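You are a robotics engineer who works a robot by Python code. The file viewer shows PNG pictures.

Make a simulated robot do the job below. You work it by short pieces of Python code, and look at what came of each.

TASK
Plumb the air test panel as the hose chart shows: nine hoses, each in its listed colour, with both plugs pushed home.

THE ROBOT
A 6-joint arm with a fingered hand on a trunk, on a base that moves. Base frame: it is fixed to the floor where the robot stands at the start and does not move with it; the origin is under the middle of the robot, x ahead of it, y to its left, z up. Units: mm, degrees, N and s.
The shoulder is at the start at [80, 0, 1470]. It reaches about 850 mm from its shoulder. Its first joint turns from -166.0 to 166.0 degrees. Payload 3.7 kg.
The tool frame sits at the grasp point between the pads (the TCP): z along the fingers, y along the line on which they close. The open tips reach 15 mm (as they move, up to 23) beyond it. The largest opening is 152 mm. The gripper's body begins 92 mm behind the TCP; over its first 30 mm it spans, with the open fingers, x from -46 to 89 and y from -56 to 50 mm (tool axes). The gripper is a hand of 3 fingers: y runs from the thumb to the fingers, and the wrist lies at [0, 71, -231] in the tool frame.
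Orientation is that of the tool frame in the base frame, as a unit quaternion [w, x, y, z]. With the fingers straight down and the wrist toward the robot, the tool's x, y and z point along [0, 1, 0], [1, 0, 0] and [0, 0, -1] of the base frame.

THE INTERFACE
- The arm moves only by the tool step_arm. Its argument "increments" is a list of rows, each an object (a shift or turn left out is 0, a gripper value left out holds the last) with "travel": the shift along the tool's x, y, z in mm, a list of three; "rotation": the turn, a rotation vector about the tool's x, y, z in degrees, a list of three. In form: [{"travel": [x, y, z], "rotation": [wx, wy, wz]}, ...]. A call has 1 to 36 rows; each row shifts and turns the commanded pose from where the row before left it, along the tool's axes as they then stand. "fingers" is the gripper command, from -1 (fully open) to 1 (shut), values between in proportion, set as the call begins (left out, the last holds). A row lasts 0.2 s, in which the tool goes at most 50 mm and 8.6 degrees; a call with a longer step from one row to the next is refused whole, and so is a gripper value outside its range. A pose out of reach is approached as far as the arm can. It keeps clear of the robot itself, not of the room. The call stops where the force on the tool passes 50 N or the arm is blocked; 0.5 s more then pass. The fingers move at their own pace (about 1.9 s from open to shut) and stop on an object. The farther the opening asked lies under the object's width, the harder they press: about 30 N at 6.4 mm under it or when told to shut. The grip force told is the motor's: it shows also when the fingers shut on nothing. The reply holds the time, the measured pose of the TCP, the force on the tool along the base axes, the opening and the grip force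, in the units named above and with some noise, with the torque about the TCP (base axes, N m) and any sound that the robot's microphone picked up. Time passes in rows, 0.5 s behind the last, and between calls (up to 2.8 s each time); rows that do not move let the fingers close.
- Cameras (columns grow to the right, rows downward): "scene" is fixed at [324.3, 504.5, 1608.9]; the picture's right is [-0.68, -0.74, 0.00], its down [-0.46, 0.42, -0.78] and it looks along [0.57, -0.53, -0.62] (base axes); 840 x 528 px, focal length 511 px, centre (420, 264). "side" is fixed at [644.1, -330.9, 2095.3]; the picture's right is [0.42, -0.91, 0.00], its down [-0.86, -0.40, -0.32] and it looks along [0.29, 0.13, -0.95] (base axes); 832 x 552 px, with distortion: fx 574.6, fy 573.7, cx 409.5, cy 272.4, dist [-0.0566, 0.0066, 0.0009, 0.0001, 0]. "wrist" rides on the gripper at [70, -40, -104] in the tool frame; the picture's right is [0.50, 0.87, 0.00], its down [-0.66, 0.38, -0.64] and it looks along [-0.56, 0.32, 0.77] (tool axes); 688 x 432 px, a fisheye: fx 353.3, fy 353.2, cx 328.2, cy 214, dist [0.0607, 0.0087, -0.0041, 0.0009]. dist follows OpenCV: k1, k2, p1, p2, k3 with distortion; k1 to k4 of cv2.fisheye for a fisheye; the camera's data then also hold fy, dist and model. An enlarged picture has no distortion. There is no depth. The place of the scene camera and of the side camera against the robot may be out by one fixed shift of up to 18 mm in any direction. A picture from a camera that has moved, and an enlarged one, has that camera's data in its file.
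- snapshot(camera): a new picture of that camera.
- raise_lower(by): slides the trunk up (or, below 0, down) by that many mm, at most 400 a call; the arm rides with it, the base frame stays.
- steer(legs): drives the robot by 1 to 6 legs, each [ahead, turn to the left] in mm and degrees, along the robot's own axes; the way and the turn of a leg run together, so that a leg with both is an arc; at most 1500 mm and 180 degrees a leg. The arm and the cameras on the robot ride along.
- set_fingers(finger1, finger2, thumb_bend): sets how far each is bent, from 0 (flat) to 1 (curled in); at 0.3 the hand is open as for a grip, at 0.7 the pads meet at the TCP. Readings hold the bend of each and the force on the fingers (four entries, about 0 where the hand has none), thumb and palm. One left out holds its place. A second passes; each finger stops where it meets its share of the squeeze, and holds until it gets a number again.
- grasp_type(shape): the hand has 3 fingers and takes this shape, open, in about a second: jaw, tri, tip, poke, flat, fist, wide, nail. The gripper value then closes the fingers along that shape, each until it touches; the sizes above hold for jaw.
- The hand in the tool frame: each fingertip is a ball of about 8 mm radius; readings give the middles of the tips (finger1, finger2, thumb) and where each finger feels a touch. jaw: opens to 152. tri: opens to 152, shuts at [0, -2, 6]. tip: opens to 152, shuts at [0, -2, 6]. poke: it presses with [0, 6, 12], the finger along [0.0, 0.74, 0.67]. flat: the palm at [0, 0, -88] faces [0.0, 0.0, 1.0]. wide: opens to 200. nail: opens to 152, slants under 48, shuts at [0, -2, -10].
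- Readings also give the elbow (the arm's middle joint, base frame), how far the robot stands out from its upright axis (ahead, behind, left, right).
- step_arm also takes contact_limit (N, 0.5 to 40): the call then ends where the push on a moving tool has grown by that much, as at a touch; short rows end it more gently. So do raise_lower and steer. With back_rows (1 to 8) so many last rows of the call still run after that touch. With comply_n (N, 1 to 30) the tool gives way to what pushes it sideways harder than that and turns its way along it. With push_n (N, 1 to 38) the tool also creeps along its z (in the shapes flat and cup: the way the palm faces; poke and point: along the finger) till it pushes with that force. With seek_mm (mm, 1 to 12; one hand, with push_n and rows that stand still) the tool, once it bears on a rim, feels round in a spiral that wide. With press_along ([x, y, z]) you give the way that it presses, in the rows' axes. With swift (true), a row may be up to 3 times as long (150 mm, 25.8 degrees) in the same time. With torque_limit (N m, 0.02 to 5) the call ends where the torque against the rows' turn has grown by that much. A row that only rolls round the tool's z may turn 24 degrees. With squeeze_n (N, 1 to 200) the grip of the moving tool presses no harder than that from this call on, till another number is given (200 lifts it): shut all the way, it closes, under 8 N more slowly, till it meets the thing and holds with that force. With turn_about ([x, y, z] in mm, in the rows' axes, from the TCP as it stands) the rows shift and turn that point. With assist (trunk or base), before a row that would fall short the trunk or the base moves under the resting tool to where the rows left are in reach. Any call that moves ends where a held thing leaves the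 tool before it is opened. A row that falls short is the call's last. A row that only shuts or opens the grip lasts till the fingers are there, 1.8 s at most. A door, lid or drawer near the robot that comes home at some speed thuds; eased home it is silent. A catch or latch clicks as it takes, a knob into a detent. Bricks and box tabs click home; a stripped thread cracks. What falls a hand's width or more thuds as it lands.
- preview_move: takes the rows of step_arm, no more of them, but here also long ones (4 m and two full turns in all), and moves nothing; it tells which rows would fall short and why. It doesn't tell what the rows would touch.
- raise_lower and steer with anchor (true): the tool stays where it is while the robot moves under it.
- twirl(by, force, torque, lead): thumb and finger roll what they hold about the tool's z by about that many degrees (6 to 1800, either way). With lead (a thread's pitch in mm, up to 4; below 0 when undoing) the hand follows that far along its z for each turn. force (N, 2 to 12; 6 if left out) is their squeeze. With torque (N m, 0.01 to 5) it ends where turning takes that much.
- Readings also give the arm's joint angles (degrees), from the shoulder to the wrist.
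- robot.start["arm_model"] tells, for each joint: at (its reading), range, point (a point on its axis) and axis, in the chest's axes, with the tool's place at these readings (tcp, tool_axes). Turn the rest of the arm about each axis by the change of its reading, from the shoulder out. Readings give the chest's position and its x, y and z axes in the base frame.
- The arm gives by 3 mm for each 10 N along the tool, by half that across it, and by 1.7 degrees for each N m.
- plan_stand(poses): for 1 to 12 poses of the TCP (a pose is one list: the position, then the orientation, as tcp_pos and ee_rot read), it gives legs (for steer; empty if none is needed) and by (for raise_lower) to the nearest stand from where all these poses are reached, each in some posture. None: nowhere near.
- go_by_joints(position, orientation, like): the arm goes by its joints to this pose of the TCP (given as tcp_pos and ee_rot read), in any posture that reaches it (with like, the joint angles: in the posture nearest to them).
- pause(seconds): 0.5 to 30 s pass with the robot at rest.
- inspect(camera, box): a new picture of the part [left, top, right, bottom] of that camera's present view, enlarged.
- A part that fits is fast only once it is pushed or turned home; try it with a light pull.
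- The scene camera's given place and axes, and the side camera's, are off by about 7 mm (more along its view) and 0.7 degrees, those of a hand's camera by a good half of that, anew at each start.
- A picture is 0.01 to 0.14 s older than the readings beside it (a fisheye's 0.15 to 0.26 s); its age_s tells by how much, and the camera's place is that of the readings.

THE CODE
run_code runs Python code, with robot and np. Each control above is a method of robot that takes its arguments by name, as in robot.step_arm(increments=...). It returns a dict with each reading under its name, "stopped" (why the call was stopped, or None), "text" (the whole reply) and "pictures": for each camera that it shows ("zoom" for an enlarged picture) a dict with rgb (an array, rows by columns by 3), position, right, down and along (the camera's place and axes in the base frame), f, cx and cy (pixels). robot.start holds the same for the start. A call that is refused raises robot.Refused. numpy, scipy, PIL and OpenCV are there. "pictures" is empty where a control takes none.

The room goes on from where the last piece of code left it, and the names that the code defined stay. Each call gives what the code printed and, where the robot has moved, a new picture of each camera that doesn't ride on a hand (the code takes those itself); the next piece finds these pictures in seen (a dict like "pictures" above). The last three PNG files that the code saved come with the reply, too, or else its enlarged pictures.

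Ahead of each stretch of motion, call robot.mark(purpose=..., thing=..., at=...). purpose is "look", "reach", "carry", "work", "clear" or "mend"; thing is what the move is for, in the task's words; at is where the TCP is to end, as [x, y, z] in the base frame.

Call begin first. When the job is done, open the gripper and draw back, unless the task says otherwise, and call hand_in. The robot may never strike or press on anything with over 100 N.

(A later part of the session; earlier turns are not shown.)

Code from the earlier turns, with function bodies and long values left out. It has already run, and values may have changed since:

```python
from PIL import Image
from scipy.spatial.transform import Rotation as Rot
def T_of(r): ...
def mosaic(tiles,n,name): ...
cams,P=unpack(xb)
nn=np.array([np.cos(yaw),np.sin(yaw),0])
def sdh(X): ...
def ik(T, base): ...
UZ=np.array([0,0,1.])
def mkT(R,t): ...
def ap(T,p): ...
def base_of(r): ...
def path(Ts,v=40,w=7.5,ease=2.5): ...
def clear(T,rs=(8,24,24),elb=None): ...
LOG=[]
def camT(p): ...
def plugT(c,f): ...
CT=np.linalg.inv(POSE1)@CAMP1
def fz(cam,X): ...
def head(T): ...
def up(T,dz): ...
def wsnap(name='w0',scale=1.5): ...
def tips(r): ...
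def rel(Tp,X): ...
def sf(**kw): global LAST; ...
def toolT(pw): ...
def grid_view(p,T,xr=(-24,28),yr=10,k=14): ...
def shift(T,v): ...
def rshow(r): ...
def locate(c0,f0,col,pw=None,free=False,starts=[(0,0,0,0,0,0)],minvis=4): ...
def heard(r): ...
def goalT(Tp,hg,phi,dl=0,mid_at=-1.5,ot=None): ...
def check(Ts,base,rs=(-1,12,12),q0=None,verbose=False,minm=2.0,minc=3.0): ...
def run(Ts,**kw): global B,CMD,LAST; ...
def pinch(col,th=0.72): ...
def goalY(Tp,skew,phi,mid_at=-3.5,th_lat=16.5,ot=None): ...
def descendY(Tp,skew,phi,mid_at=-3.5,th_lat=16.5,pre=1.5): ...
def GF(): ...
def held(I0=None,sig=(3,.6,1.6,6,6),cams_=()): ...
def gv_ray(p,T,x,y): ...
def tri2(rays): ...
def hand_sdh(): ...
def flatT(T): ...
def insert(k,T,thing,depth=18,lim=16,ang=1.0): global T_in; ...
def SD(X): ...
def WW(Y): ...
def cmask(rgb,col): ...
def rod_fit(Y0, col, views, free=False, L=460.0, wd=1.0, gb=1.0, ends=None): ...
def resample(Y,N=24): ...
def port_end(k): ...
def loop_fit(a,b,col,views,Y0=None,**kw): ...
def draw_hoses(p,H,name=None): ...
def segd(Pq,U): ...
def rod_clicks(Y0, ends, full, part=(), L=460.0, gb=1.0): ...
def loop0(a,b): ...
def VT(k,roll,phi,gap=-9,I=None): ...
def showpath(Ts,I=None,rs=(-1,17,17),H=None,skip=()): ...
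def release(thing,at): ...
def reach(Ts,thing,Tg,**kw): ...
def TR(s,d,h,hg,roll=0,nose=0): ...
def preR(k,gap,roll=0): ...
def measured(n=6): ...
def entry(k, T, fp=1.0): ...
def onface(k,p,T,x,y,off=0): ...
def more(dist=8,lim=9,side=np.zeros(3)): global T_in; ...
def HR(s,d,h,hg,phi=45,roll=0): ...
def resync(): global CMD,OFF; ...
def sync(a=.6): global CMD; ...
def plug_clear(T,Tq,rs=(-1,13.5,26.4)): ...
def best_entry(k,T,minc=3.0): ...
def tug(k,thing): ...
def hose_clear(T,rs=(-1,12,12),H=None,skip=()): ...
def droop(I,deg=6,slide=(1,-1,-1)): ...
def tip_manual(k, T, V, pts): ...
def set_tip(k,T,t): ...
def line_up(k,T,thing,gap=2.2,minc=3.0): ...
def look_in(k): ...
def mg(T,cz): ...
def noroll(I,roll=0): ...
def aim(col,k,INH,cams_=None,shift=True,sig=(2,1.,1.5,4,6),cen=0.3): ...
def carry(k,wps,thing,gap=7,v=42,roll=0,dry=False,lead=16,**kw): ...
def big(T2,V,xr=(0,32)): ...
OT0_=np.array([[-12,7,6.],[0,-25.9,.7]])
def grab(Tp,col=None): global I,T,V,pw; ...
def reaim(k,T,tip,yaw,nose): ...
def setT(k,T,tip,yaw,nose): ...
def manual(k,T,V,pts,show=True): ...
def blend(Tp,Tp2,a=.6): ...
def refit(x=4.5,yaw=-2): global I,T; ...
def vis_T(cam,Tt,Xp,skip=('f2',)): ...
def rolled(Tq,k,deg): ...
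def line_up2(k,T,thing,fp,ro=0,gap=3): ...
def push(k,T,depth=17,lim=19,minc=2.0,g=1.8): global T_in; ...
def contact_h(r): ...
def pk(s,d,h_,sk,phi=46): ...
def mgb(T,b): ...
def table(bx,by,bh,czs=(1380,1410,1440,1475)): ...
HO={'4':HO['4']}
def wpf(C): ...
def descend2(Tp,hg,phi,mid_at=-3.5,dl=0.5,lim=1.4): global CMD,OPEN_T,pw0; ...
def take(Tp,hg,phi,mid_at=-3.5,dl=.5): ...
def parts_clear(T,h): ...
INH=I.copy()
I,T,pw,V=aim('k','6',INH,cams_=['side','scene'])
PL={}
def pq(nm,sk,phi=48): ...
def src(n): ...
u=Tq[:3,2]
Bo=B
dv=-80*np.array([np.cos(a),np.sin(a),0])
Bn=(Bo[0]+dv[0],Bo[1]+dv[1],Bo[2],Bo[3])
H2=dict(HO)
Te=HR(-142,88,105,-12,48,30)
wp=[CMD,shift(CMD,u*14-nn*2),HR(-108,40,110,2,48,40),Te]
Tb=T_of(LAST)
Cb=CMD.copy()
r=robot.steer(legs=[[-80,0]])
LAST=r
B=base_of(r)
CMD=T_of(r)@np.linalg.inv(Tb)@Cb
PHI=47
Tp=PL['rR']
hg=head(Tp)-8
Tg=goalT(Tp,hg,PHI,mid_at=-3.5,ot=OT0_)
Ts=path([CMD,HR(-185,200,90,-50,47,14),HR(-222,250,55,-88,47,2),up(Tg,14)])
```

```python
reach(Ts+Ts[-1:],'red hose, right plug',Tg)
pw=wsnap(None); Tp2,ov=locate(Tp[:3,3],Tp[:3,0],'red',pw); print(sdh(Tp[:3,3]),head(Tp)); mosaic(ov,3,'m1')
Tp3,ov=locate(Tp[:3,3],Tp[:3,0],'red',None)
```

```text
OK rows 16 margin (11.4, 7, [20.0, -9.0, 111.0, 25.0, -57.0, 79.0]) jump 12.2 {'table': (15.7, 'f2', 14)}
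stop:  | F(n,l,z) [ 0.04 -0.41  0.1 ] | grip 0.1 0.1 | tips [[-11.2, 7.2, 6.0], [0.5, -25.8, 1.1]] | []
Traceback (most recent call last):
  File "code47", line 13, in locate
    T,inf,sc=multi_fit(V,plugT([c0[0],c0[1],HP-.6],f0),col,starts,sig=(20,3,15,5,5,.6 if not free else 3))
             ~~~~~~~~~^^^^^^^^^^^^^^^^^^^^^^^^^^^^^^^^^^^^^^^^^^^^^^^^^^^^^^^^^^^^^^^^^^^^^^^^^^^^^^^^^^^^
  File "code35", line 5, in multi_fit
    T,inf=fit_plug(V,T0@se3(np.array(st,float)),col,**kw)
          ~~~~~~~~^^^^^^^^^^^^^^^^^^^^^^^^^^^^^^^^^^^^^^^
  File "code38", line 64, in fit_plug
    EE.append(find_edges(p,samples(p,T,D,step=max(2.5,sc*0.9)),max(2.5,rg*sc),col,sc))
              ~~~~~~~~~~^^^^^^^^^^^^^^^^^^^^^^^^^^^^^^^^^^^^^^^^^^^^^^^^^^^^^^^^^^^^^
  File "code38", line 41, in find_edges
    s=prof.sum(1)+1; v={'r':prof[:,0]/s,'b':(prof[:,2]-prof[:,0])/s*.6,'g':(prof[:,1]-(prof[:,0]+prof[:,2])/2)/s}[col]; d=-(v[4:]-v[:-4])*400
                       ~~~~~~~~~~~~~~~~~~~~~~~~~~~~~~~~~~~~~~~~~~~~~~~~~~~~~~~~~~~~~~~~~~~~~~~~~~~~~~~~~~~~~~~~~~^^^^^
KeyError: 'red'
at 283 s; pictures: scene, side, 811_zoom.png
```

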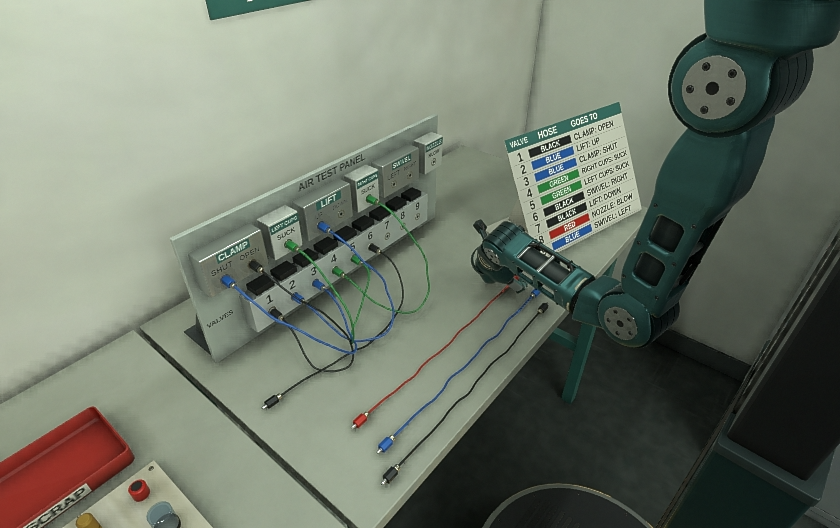

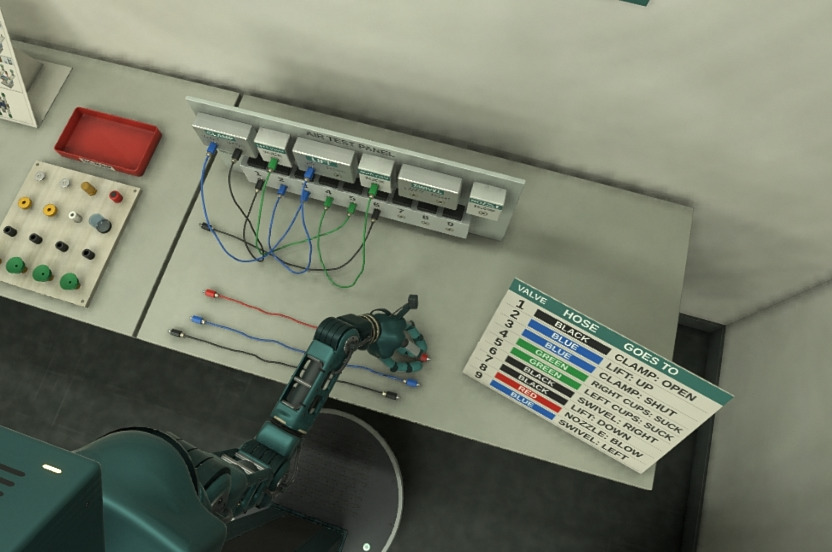

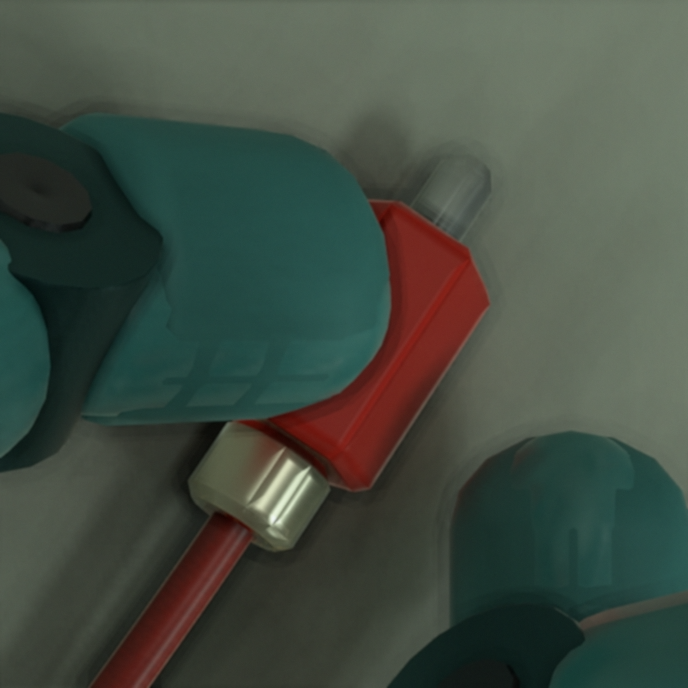

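```python
pw=wsnap(None); Tp2,ov=locate(Tp[:3,3],Tp[:3,0],'r',pw); print(sdh(Tp[:3,3]),head(Tp)); mosaic(ov,3,'m1')
print(rel(Tp2,tips(LAST))[1:].round(1))
```

```text
plug at [-236.58  273.9     7.25] heading -88.4 roll,pitch [12.04 -2.95] [] [83] [0.17]
[-236.62  275.16    6.47] -91.18770028122404
[[ -1.9 -16.2  19.7]
 [ -3.2  18.1  11.2]]
at 283 s; pictures: m1.png
```

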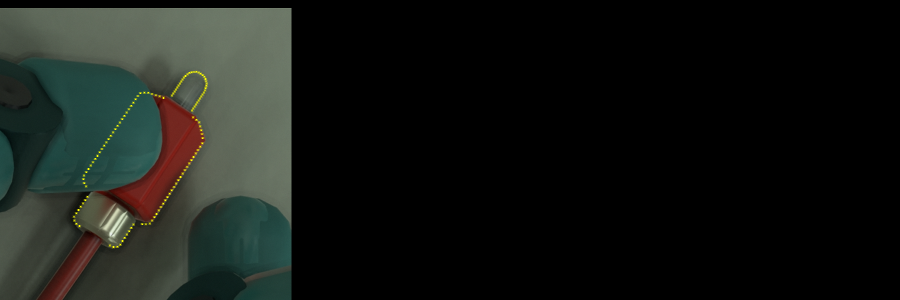

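```python
Tp=blend(Tp,Tp2,.5); print(sdh(Tp[:3,3]),head(Tp)); take(Tp,hg,PHI,-3.5)
```

```text
[-236.6   274.53    7.  ] -90.34065825356015
OK rows 6 margin (17.8, 0, [8.0, -3.0, 94.0, -23.0, -57.0, 141.0]) jump 0.9 {'table': (4.5, 'th', 5)}
STOPPED stopped in row 8: the force on the tool changed by as much as was asked; the commanded pose now lies on the row's line, as far along as the tool got
stop: stopped in row 8: the force on the tool changed by as much a | F(n,l,z) [ 0.41  0.04 -0.5 ] | grip 0.0 0.1 | tips [[-11.2, 7.2, 6.0], [-0.3, -23.4, -2.2]] | []
tips at plug [[-1.6, -19.7, 3.8], [-6.6, 13.4, 5.1]] [1.0, 0.67, 0.57]
stop:  | F(n,l,z) [0.37 0.45 5.3 ] | grip 23.5 23.1 | tips [[-11.1, 5.9, 4.7], [-0.1, -11.5, 5.0]] | ['mean force: [0.12, 0.12, 2.84]', 'touch: [-, [-9.9, 0.1, 7.5], [-3.9, -9.3, 8.7]]']
[1.0, 0.68, 0.68] [[ -3.6 -16.1   8.1]
 [  0.3   4.1   8.6]]
held [17.9] pos [ 4.44  1.02 -6.97] yaw 1.6 pitch(nose down) -0.3 roll -1.1 | tips [[-4.7, -11.3, 6.8], [-4.2, 9.3, 7.2]] | at [-239.15  280.73    8.74] -99.7
at 286 s; pictures: scene, side, m1.png
```

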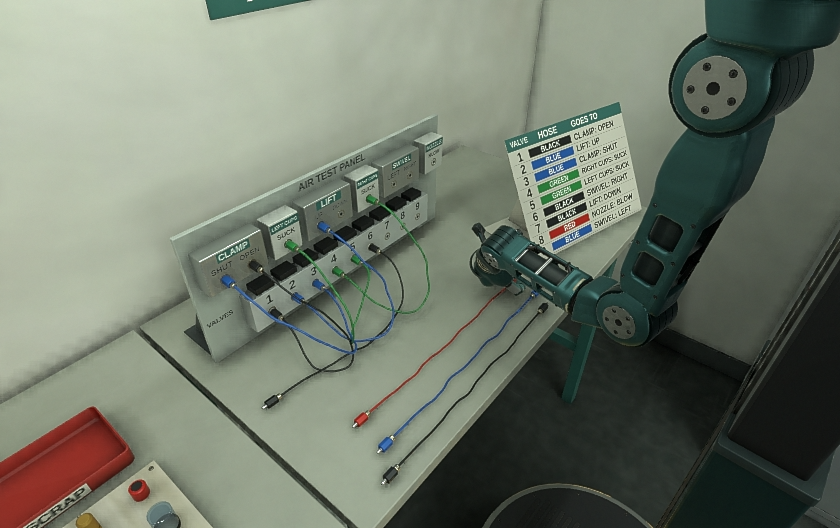

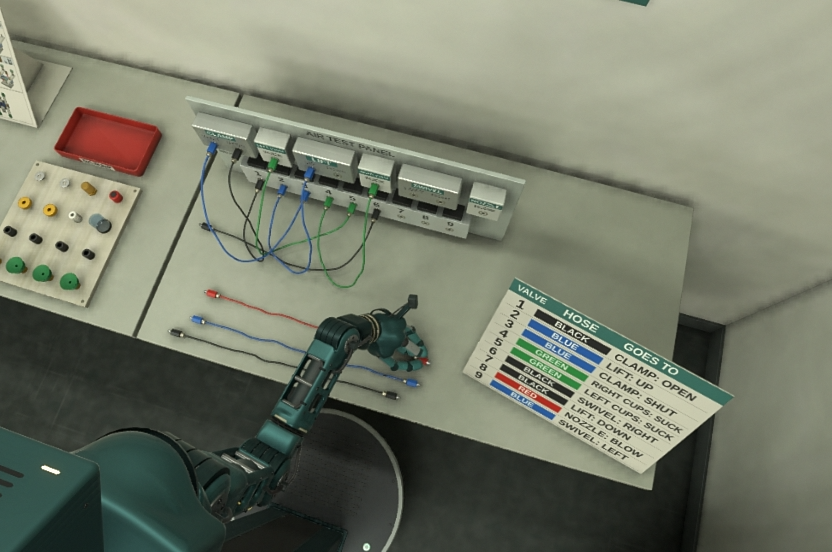

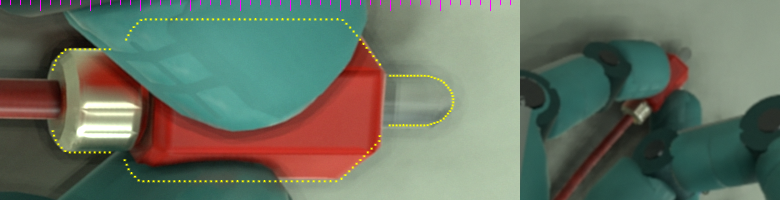

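```python
INH=droop(I,5,(1,-.7,-.7))
for ro in(-15,-10,-5,0,5,10):
    Tq=preR('8',3,ro); Xp=P['8']-4*nn; print(ro,vis_T('side',Tq,Xp),vis_T('scene',Tq,Xp),mg(preR('8',-9,ro),B[3]),min((v,n) for n,v in clear(preR('8',-9,ro),(-1,12,12)).items()),sorted((v,n) for n,v in clear(preR('8',-9,ro),(-1,12,12)).items())[1])
wps=[shift(CMD,UZ*16),TR(-222,235,50,-85),TR(-195,165,72,-50),TR(-172,95,76,-15)]
Ts=carry('8',wps,'red hose plug to valve 8',dry=True)
```

```text
-15 (6.7, 'wrist') (2.9, 'cam') 29 ((8.3, 'f2'), 'manif') ((11.7, 'f1'), 'solen')
-10 (5.2, 'wrist') (9.2, 'th') 28 ((8.3, 'f2'), 'manif') ((11.8, 'f1'), 'solen')
-5 (0.7, 'f1') (9.7, 'th') 28 ((8.3, 'f2'), 'manif') ((11.8, 'f1'), 'solen')
0 (-5.0, 'f1') (10.5, 'th') 27 ((8.3, 'f2'), 'manif') ((11.8, 'f1'), 'solen')
5 (-10.4, 'f1') (10.7, 'th') 27 ((8.3, 'f2'), 'manif') ((11.8, 'f1'), 'solen')
10 (-5.3, 'f1') (10.9, 'th') 24 ((8.3, 'f2'), 'manif') ((11.8, 'f1'), 'solen')
OK rows 17 margin (17.3, 0, [9.0, -3.0, 94.0, -22.0, -57.0, 140.0]) jump 9.7 {'manif': (24.3, 'f2', 16), 'table': (11.1, 'f2', 0)}
[-242.  283.   12.] -100 m 17 ((11.1, 'f2'), 'table') {}
[-238.  275.   32.] -98 m 17 ((30.8, 'f2'), 'table') {}
[-229.  252.   43.] -91 m 18 ((42.4, 'f2'), 'table') {}
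[-220.  231.   52.] -83 m 19 ((50.8, 'f2'), 'table') {}
[-214.  215.   58.] -76 m 20 ((57.6, 'f2'), 'table') {}
[-208.  200.   64.] -69 m 20 ((62.9, 'f2'), 'table') {}
[-203.  187.   68.] -61 m 21 ((67.0, 'f2'), 'table') {}
[-198.  173.   71.] -54 m 22 ((70.1, 'f2'), 'table') {}
[-193.  158.   73.] -47 m 24 ((71.7, 'f2'), 'table') {}
[-187.  144.   74.] -39 m 26 ((73.0, 'f2'), 'table') {}
[-182.  131.   75.] -32 m 28 ((73.9, 'f2'), 'table') {}
[-178.  117.   76.] -24 m 28 ((74.7, 'f2'), 'table') {}
[-173.  100.   76.] -17 m 25 ((75.1, 'f2'), 'table') {}
[-169.   81.   76.] -10 m 22 ((74.9, 'f2'), 'table') {}
[-166.   60.   75.] -2 m 20 ((56.4, 'f2'), 'manif') {}
[-165.   36.   75.] 0 m 23 ((32.5, 'f2'), 'manif') {}
[-165.   28.   75.] 0 m 24 ((24.3, 'f2'), 'manif') {}
[-165.   12.   75.] 0 m 27 ((8.3, 'f2'), 'manif') {'4': (14, 'cam', 426)}
at 286 s; pictures: none.png
```

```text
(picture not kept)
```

```python
wps=[shift(CMD,UZ*16),TR(-222,235,50,-85),TR(-195,165,72,-50,-3),TR(-172,95,76,-15,-7)]
carry('8',wps,'red hose plug to valve 8',roll=-8)
I,T,pw,V=aim('r','8',INH,['side','scene'])
```

```text
OK rows 17 margin (17.3, 0, [9.0, -3.0, 94.0, -22.0, -57.0, 140.0]) jump 9.4 {'manif': (24.3, 'f2', 16), 'table': (11.1, 'f2', 0)}
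stop:  | F(n,l,z) [-0.27  0.24 -0.6 ] | grip 20.5 19.9 | tips [[-11.1, 5.9, 4.7], [0.1, -11.2, 3.5]] | ['touch: [-, [-9.8, 1.6, 9.6], [-4.7, -8.8, 12.0]]']
 port off [0.23 0.45]; port off [0.07 0.04]; port off [-1.04  1.3 ];['side', 'scene']
   [16.8, 14.9, 9.2] to port: pos [-27.62   0.9    3.11] yaw -4.4 pitch(nose down) -6.7  TIP [-6.83 -0.71  5.56]
   [16.7, 14.9, 9.2] to port: pos [-27.66   1.02   3.25] yaw -4.6 pitch(nose down) -6.4  TIP [-6.86 -0.65  5.59]
 in pinch pos [ 5.98 -0.84 -8.98] yaw -5.3 pitch(nose down) -11.6
at 290 s; pictures: scene, side, m1.png
```

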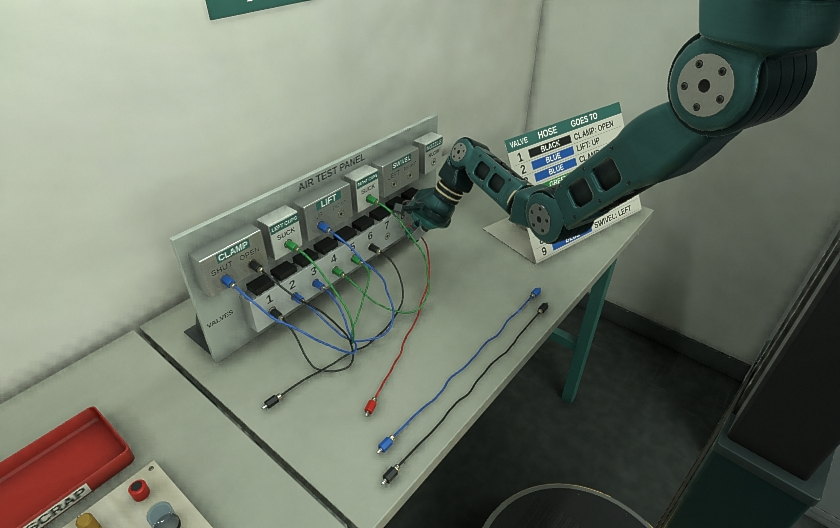

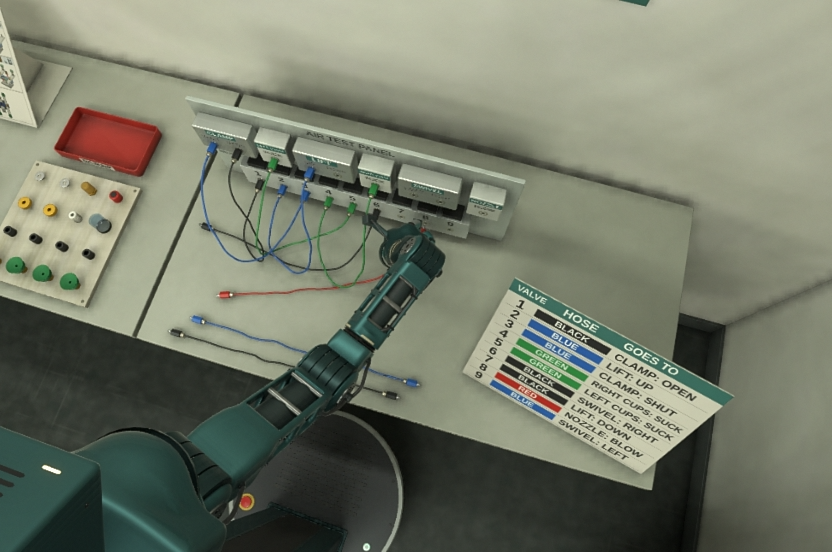

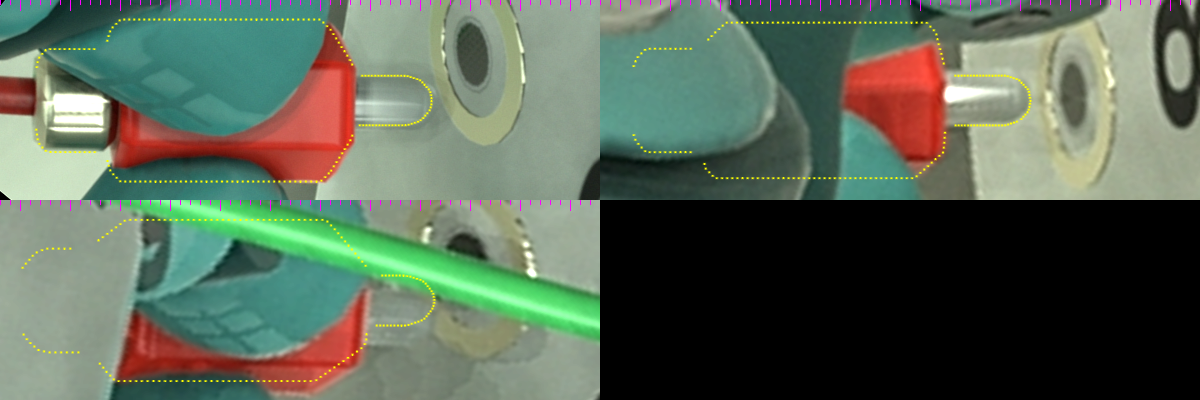

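```python
I,T,pw,V=aim('r','8',I,['side'])
INH=I; line_up('8',T,'the red plug',gap=3); I,T,pw,V=aim('r','8',INH,['side'])
```

```text
port off [0.23 0.44]; port off [0.05 0.04];['side']
   [16.3, 14.7] to port: pos [-27.7    0.85   2.97] yaw -4.0 pitch(nose down) -7.1  TIP [-6.92 -0.6   5.57]
   [16.4, 14.7] to port: pos [-27.7    0.78   2.89] yaw -3.7 pitch(nose down) -7.5  TIP [-6.92 -0.56  5.64]
 in pinch pos [ 5.93 -0.94 -9.22] yaw -4.6 pitch(nose down) -12.5 
pitch err 7.3 yaw err 4.1 side shift 0.6
fp 0.8 ((4.0, 'f1'), 'solen') margin 22.7 {'4': (-2, 'cam', 433), 'PRCUP': (8, 'cam')}
stop:  | F(n,l,z) [ 1.3   0.62 -0.7 ] | grip 20.6 20.0 | tips [[-11.1, 5.9, 4.7], [0.1, -11.2, 3.5]] | ['touch: [-, [-9.3, 1.7, 9.6], [-5.1, -9.4, 12.6]]']
 port off [-0.99  0.1 ]; port off [ 8.03 -0.1 ];['side']
   [14.6, 10.4] to port: pos [-24.69  -1.53  -0.68] yaw -1.5 pitch(nose down) 1.1  TIP [-3.7  -2.09 -1.08]
   [14.5, 10.4] to port: pos [-24.72  -1.63  -0.81] yaw -1.2 pitch(nose down) 0.6  TIP [-3.73 -2.08 -1.04]
 in pinch pos [ 6.55 -1.65 -8.52] yaw -6.4 pitch(nose down) -9.7
at 291 s; pictures: scene, side, m1.png
```

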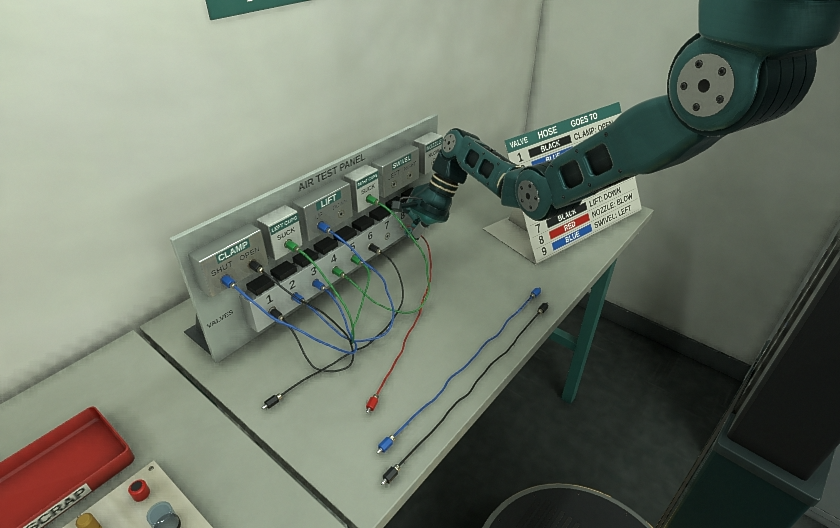

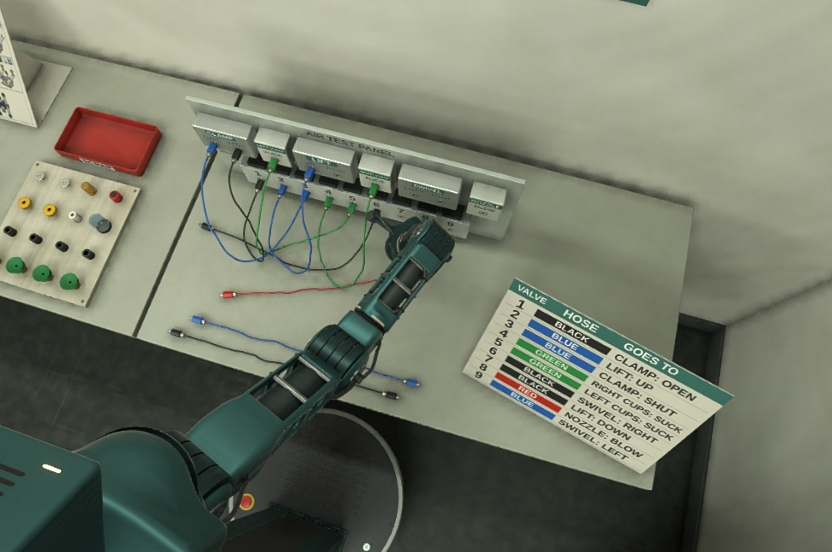

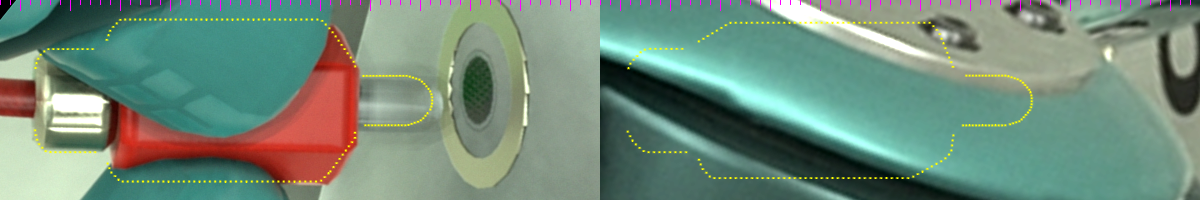

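```python
I,T,pw,V=aim('r','8',INH,['scene'],shift=False)
print(rel(plugT(P['8'],nn),ap(T_of(LAST)@INH,[21,0,0])))
```

```text
port off [-0.99  0.1 ]; port off [-1.07  1.44];['scene']
   [15.2, 8.8] to port: pos [-24.71  -1.07  -1.02] yaw 0.0 pitch(nose down) -0.8  TIP [-3.71 -1.07 -0.73]
   [15.5, 8.8] to port: pos [-24.65  -0.91  -0.86] yaw -0.9 pitch(nose down) 0.1  TIP [-3.66 -1.22 -0.89]
 in pinch pos [ 6.66 -1.02 -8.64] yaw -5.8 pitch(nose down) -10.8 
[-2.97 -1.68 -3.85]
at 291 s; pictures: m1.png
```

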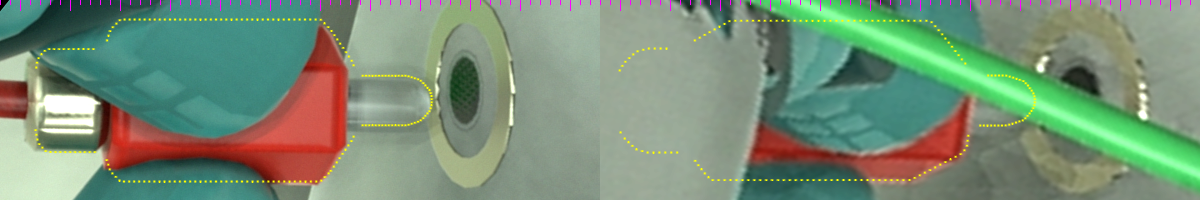

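```python
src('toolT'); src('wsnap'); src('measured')
resync()
Tk=plugT(P['8'],nn)
for i in range(4):
    pw_=wsnap(None); print(rel(Tk,ap(toolT(pw_)@INH,[21,0,0])), rel(Tk,ap(CMD@INH,[21,0,0])))
print(LOG[-2]['tcp_pos'],LOG[-1]['tcp_pos'],toolT(pw_)[:3,3],CMD[:3,3])
print(LAST['text'])
```

```text
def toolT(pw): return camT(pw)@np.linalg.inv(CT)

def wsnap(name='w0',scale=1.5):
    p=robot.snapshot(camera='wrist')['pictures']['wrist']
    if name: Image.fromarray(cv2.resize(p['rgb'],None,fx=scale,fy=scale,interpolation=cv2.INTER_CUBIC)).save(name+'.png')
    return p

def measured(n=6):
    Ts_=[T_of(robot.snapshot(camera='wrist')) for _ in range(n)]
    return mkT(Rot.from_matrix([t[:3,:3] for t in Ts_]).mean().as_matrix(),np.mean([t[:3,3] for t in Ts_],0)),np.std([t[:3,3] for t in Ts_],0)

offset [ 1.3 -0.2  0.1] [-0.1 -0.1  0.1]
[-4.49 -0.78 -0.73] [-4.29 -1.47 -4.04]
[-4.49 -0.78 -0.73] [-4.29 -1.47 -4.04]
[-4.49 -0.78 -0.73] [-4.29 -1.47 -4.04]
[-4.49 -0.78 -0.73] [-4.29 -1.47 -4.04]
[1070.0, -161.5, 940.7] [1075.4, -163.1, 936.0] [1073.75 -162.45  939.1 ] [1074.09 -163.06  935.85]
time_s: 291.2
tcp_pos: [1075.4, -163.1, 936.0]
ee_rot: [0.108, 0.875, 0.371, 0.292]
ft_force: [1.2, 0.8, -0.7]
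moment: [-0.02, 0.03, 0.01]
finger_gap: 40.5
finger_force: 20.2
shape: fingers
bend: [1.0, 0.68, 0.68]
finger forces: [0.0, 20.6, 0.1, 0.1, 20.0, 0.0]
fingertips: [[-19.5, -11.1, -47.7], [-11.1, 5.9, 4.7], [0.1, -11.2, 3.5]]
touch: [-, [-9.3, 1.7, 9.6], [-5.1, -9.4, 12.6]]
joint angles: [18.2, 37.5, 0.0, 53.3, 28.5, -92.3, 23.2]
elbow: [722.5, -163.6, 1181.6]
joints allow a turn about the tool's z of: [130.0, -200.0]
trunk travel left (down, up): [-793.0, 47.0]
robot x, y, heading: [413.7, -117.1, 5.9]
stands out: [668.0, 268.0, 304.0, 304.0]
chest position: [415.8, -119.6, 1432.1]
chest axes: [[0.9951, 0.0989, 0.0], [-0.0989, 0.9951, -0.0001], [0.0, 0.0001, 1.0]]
at 291 s; pictures: none, as the robot has not moved
```

```python
r_=robot.snapshot(camera='wrist'); print(r_.get('tcp_pos'),r_.get('ee_rot'),r_.get('time_s'),r_.get('ft_force'),r_['pictures']['wrist'].get('age_s'))
p_=r_['pictures']['wrist']; print(toolT(p_)[:3,3], (np.linalg.inv(T_of(r_))@camT(p_)).round(3) if 'tcp_pos' in r_ else '', CT.round(3))
print(r_['text'][:600])
```

```text
None None None None 0.181
[1073.75 -162.45  939.1 ]  [[   0.5    -0.66   -0.56   70.02]
 [   0.87    0.38    0.32  -40.5 ]
 [   0.     -0.64    0.77 -103.08]
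 [   0.      0.      0.      1.  ]]
taken
at 291 s; pictures: none, as the robot has not moved
```

```python
T2=manual('8',T,V,[(431,100,464,90),(434,101,480,98)],show=False); big(T2,V,xr=(-5,35))
```

```text
tip [-1.45 -3.57 -2.89] [0.09, 0.09]
at 291 s; pictures: m1.png
```

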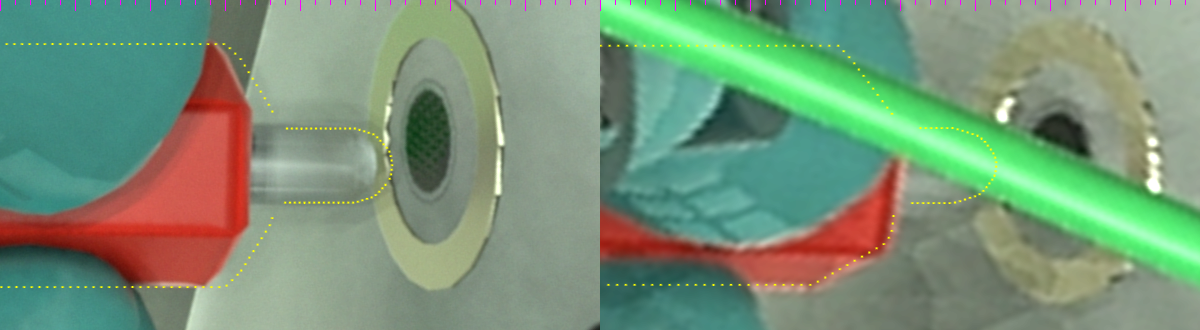

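```python
print(rel(Tk,ap(T_of(LOG[-2])@INH,[21,0,0])),rel(Tk,ap(T_of(LOG[-1])@INH,[21,0,0])))
print((np.linalg.inv(T_of(LAST))@camT(p_))[:3,3], np.degrees(Rot.from_matrix(T_of(LAST)[:3,:3].T@toolT(p_)[:3,:3]).as_rotvec()))
q=LAST['joint angles']; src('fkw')
for ro in(-4,-8,-12,-16,4,8,12,16,20): Tq=rolled(T_of(LAST),'8',ro); print(ro,vis_T('side',Tq,P['8']-3*nn),{k_:v for k_,v in hose_clear(Tq).items() if v[0]<10},mg(Tq,B[3]))
print(vis_T('side',T_of(LAST),P['8']-3*nn))
```

```text
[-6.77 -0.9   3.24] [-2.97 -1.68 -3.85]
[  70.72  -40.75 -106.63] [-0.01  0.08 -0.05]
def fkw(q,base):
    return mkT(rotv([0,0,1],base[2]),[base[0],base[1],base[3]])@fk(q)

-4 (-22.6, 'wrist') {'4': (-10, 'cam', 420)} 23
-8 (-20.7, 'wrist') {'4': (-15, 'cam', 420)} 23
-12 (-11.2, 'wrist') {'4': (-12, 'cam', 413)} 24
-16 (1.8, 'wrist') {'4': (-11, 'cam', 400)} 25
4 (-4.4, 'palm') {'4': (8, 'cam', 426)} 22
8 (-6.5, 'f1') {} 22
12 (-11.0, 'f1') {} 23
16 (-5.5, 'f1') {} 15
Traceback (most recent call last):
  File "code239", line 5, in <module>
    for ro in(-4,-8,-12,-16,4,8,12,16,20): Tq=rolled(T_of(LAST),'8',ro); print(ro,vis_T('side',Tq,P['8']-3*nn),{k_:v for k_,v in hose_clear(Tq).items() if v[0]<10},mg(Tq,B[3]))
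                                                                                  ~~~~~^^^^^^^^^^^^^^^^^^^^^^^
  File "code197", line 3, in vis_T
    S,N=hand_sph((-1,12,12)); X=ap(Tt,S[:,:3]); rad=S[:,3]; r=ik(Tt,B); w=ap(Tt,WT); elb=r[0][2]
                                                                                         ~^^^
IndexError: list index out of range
at 291 s; pictures: none, as the robot has not moved
```

```python
T=set_tip('8',T,[-3.65,-1.15,-0.85]); ok=push('8',T,depth=17,lim=19); print(ok)
```

```text
pitch err -0.1 yaw err 0.9 side shift 0.0
fp 1 ((3.8, 'f1'), 'solen') margin 22.7 {'4': (-1, 'cam', 433)}
stop:  | F(n,l,z) [-17.45   1.56   1.1 ] | grip 19.2 21.9 | tips [[-11.1, 5.9, 4.7], [0.1, -11.2, 3.5]] | ['touch: [-, [-9.9, 1.7, 8.6], [-3.7, -9.8, 9.6]]']
f1 force 0.0 tip depth by TCP 6.8
False
at 294 s; pictures: scene, side
```

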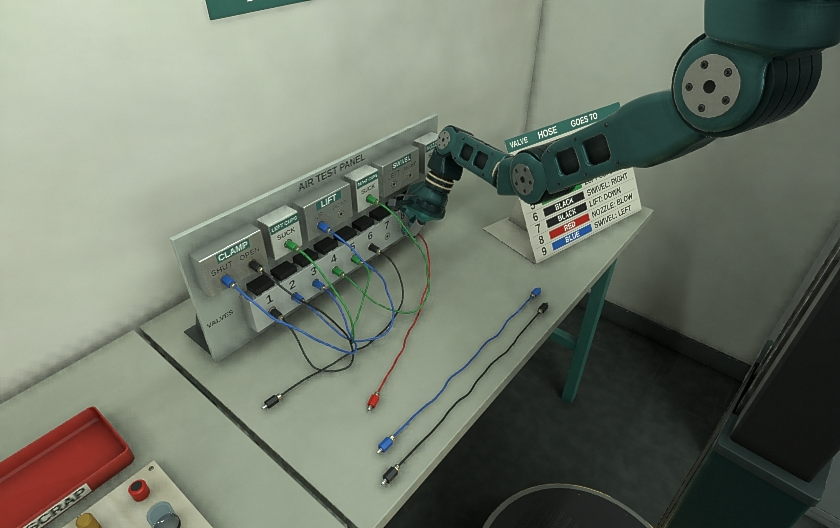

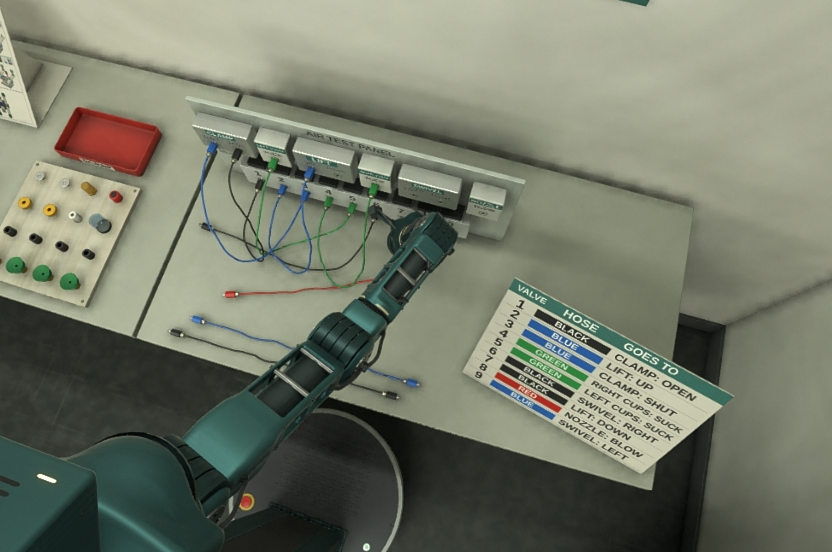

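```python
look_in('8')
```

```text
at 294 s; pictures: m1.png
```

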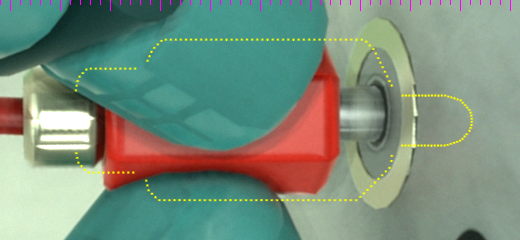

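```python
ok=more(6,7); print(ok); look_in('8')
```

```text
STOPPED stopped in row 3: the force on the tool changed by as much as was asked; the commanded pose now lies on the row's line, as far along as the tool got
stop: stopped in row 3: the force on the tool changed by as much a | F(n,l,z) [-4.75 -2.16  2.2 ] | grip 17.9 10.4 | tips [[-11.1, 5.9, 4.7], [0.3, -12.2, 3.7]] | ['touch: [-, [-10.2, 3.0, 11.1], [-4.2, -8.5, 8.8]]']
went 6.7 f1 0.0
False
at 295 s; pictures: scene, side, m1.png
```

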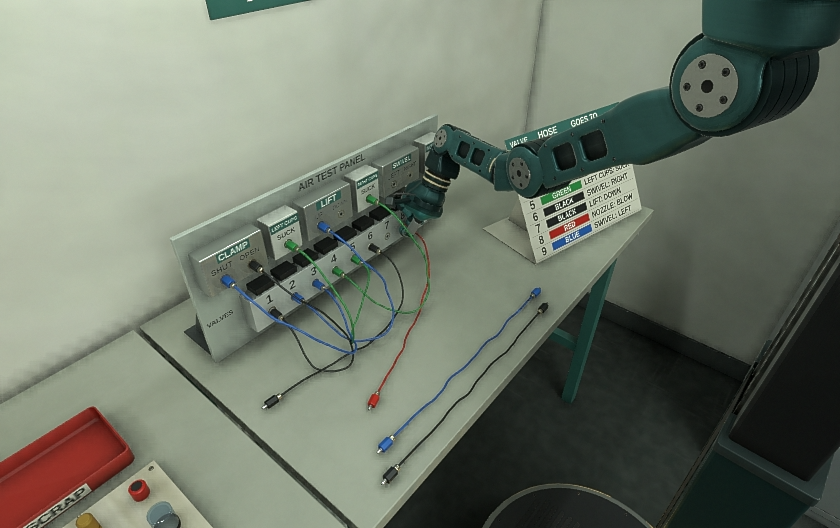

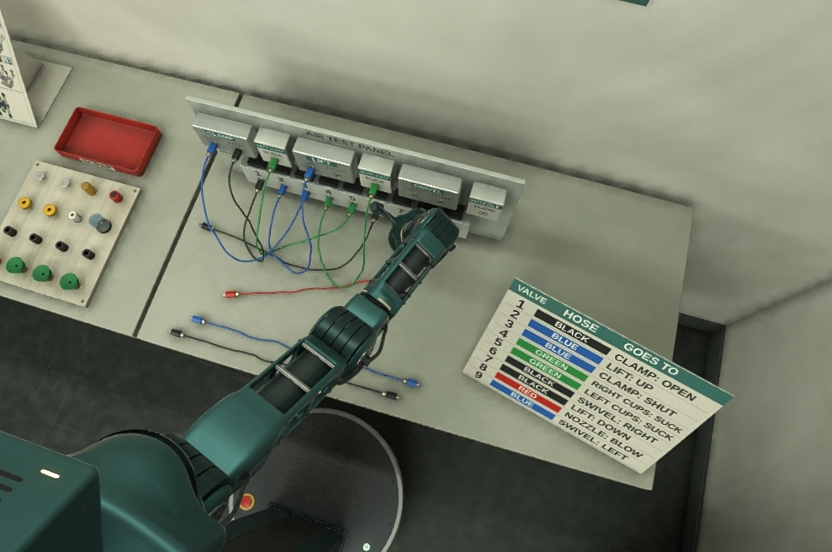

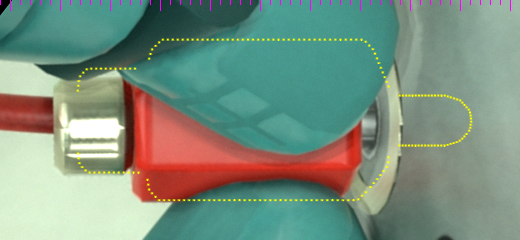

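```python
print(LAST['text']); print(clear(T_of(LAST),(-1,12,12)))
print([sdh(t).round(1) for t in tips(LAST)], sdh(P['8']))
pw=wsnap('w0'); p=fz('scene',P['8']); Image.fromarray(grid_view(p,plugT(P['8']-12*nn,nn),xr=(-26,26),yr=14,k=10)).save('m2.png')
```

```text
time_s: 295.2
tcp_pos: [1092.2, -159.6, 938.1]
ee_rot: [0.103, 0.878, 0.373, 0.281]
ft_force: [-4.4, -2.8, 2.2]
moment: [0.01, 0.08, -0.06]
finger_gap: 40.4
finger_force: 14.0
shape: fingers
bend: [1.0, 0.68, 0.68]
finger forces: [0.0, 17.9, 0.1, 0.1, 10.4, 0.0]
fingertips: [[-19.5, -11.1, -47.7], [-11.1, 5.9, 4.7], [0.3, -12.2, 3.7]]
touch: [-, [-10.2, 3.0, 11.1], [-4.2, -8.5, 8.8]]
joint angles: [17.3, 44.2, 0.0, 40.6, 28.3, -87.9, 21.6]
elbow: [752.5, -164.4, 1210.1]
joints allow a turn about the tool's z of: [130.0, -200.0]
trunk travel left (down, up): [-793.0, 47.0]
robot x, y, heading: [413.9, -117.1, 5.9]
stands out: [686.0, 268.0, 304.0, 304.0]
chest position: [413.5, -119.1, 1431.5]
chest axes: [[0.9951, 0.099, 0.0021], [-0.099, 0.9951, -0.0002], [-0.0021, 0.0, 1.0]]
stopped in row 3: the force on the tool changed by as much as was asked; the commanded pose now lies on the row's line, as far along as the tool got
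{'manif': (1.0, 'f2'), 'solen': (-1.7, 'f1'), 'upper': (13.1, 'f1'), 'plate': (33.3, 'f1'), 'table': (74.9, 'f2'), 'chart': (117.1, 'wrist')}
[array([-164.4,   54. ,  116.5]), array([-175.1,   10.2,   83.6]), array([-153.8,   12.2,   82.1])] [-165.38   -0.     75.2 ]
at 295 s; pictures: w0.png, m2.png
```

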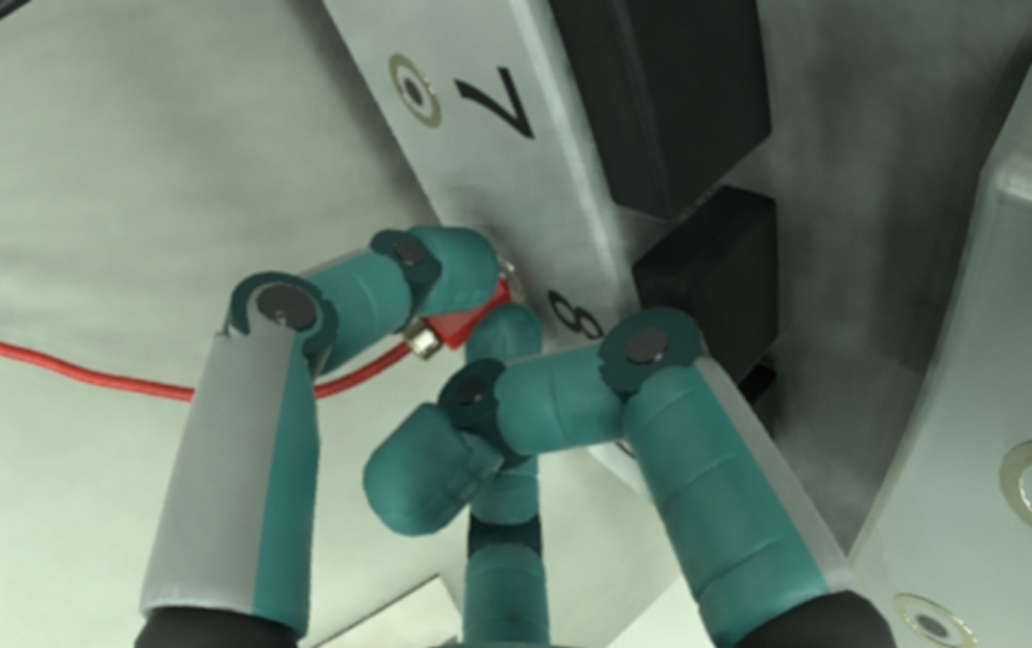

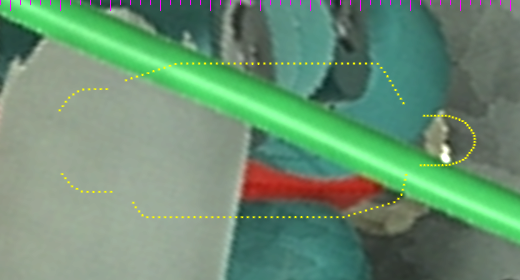

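```python
r=sf(thumb_bend=0.78); rshow(r); print(r['bend'])
def pitchb(C,deg):
    G=T_of(LAST)@GF(); Rr=Rot.from_rotvec(np.radians(-deg)*G[:3,1]).as_matrix(); c=G[:3,3]; return mkT(Rr,c-Rr@c)@C
print(clear(pitchb(T_of(LAST),3),(-1,12,12)))
Tb=T_of(LAST); C=CMD.copy()
r=run([shift(pitchb(C,a*.7),nn*a) for a in(1.2,2.4,3.6,4.6)],contact_limit=13); rshow(r); T_in=T_of(r); print('went',round((T_in[:3,3]-Tb[:3,3])@nn,1),'f1',r['finger forces'][0],heard(r)); look_in('8')
```

```text
stop:  | F(n,l,z) [-6.66 -1.38  2.9 ] | grip 20.8 17.6 | tips [[-10.6, 6.7, 3.7], [0.2, -13.5, 3.2]] | ['mean force: [-6.29, -3.3, 1.79]', 'touch: [-, [-8.8, 1.3, 8.5], [-3.8, -10.0, 8.4]]']
[1.0, 0.69, 0.66]
{'manif': (0.9, 'f2'), 'solen': (1.3, 'f1'), 'upper': (17.2, 'f1'), 'plate': (36.3, 'f1'), 'table': (74.0, 'f2'), 'chart': (111.1, 'wrist')}
stop:  | F(n,l,z) [-12.84  -0.81   3.  ] | grip 23.7 18.1 | tips [[-10.6, 6.7, 3.7], [0.2, -13.5, 3.2]] | ['touch: [-, [-8.4, 2.8, 10.0], [-3.9, -10.5, 8.3]]']
went -0.2 f1 0.0 []
at 298 s; pictures: scene, side, m1.png
```

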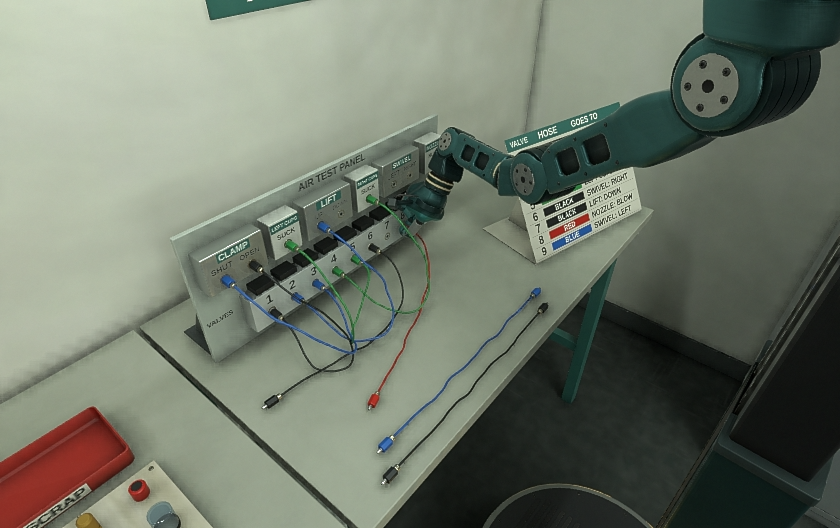

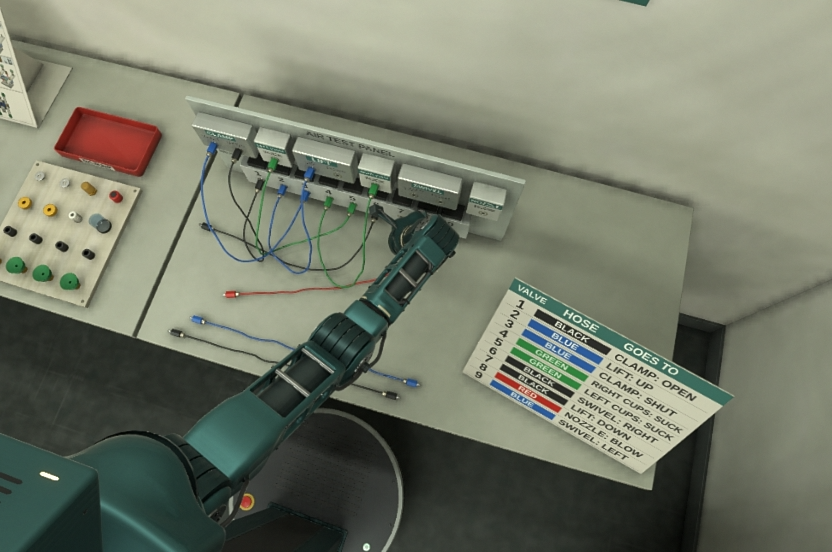

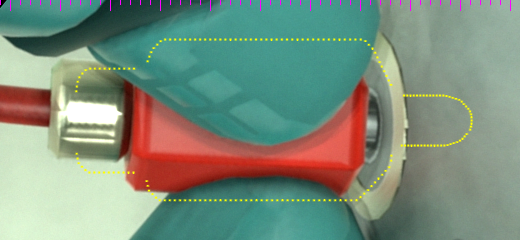

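```python
resync()
robot.mark(purpose='mend',thing='take the red plug further back in valve 8',at=[float(a) for a in T_of(LAST)[:3,3]-8*nn])
C=CMD.copy(); r=run([shift(C,-nn*a) for a in(3,6,7.5,7.5)]); rshow(r)
r=sf(finger2=0.672,thumb_bend=0.60); rshow(r); print(r['bend']); resync(); print([sdh(t).round(1) for t in tips(LAST)][1:]); look_in('8')
```

```text
offset [-4.4 -0.2 -1.5] [ 0.2  0.8 -0. ]
stop:  | F(n,l,z) [-2.02 -1.43  0.7 ] | grip 20.8 18.6 | tips [[-10.6, 6.7, 3.7], [0.2, -13.5, 3.2]] | ['touch: [-, [-8.7, 0.9, 8.7], [-4.1, -10.8, 7.9]]']
stop:  | F(n,l,z) [-2.93 -0.7   0.4 ] | grip 3.4 0.0 | tips [[-12.6, 7.2, 7.2], [0.3, -20.9, 1.4]] | ['mean force: [-1.03, -0.69, 0.29]', 'touch: [-, [-10.4, 7.6, 13.4], -]']
[1.0, 0.66, 0.61]
offset [ 2.3 -2.9 -1.1] [0.2 0.1 0. ]
[array([-179.9,    9.6,   80.4]), array([-149.8,   18.5,   79.4])]
at 300 s; pictures: scene, side, m1.png
```

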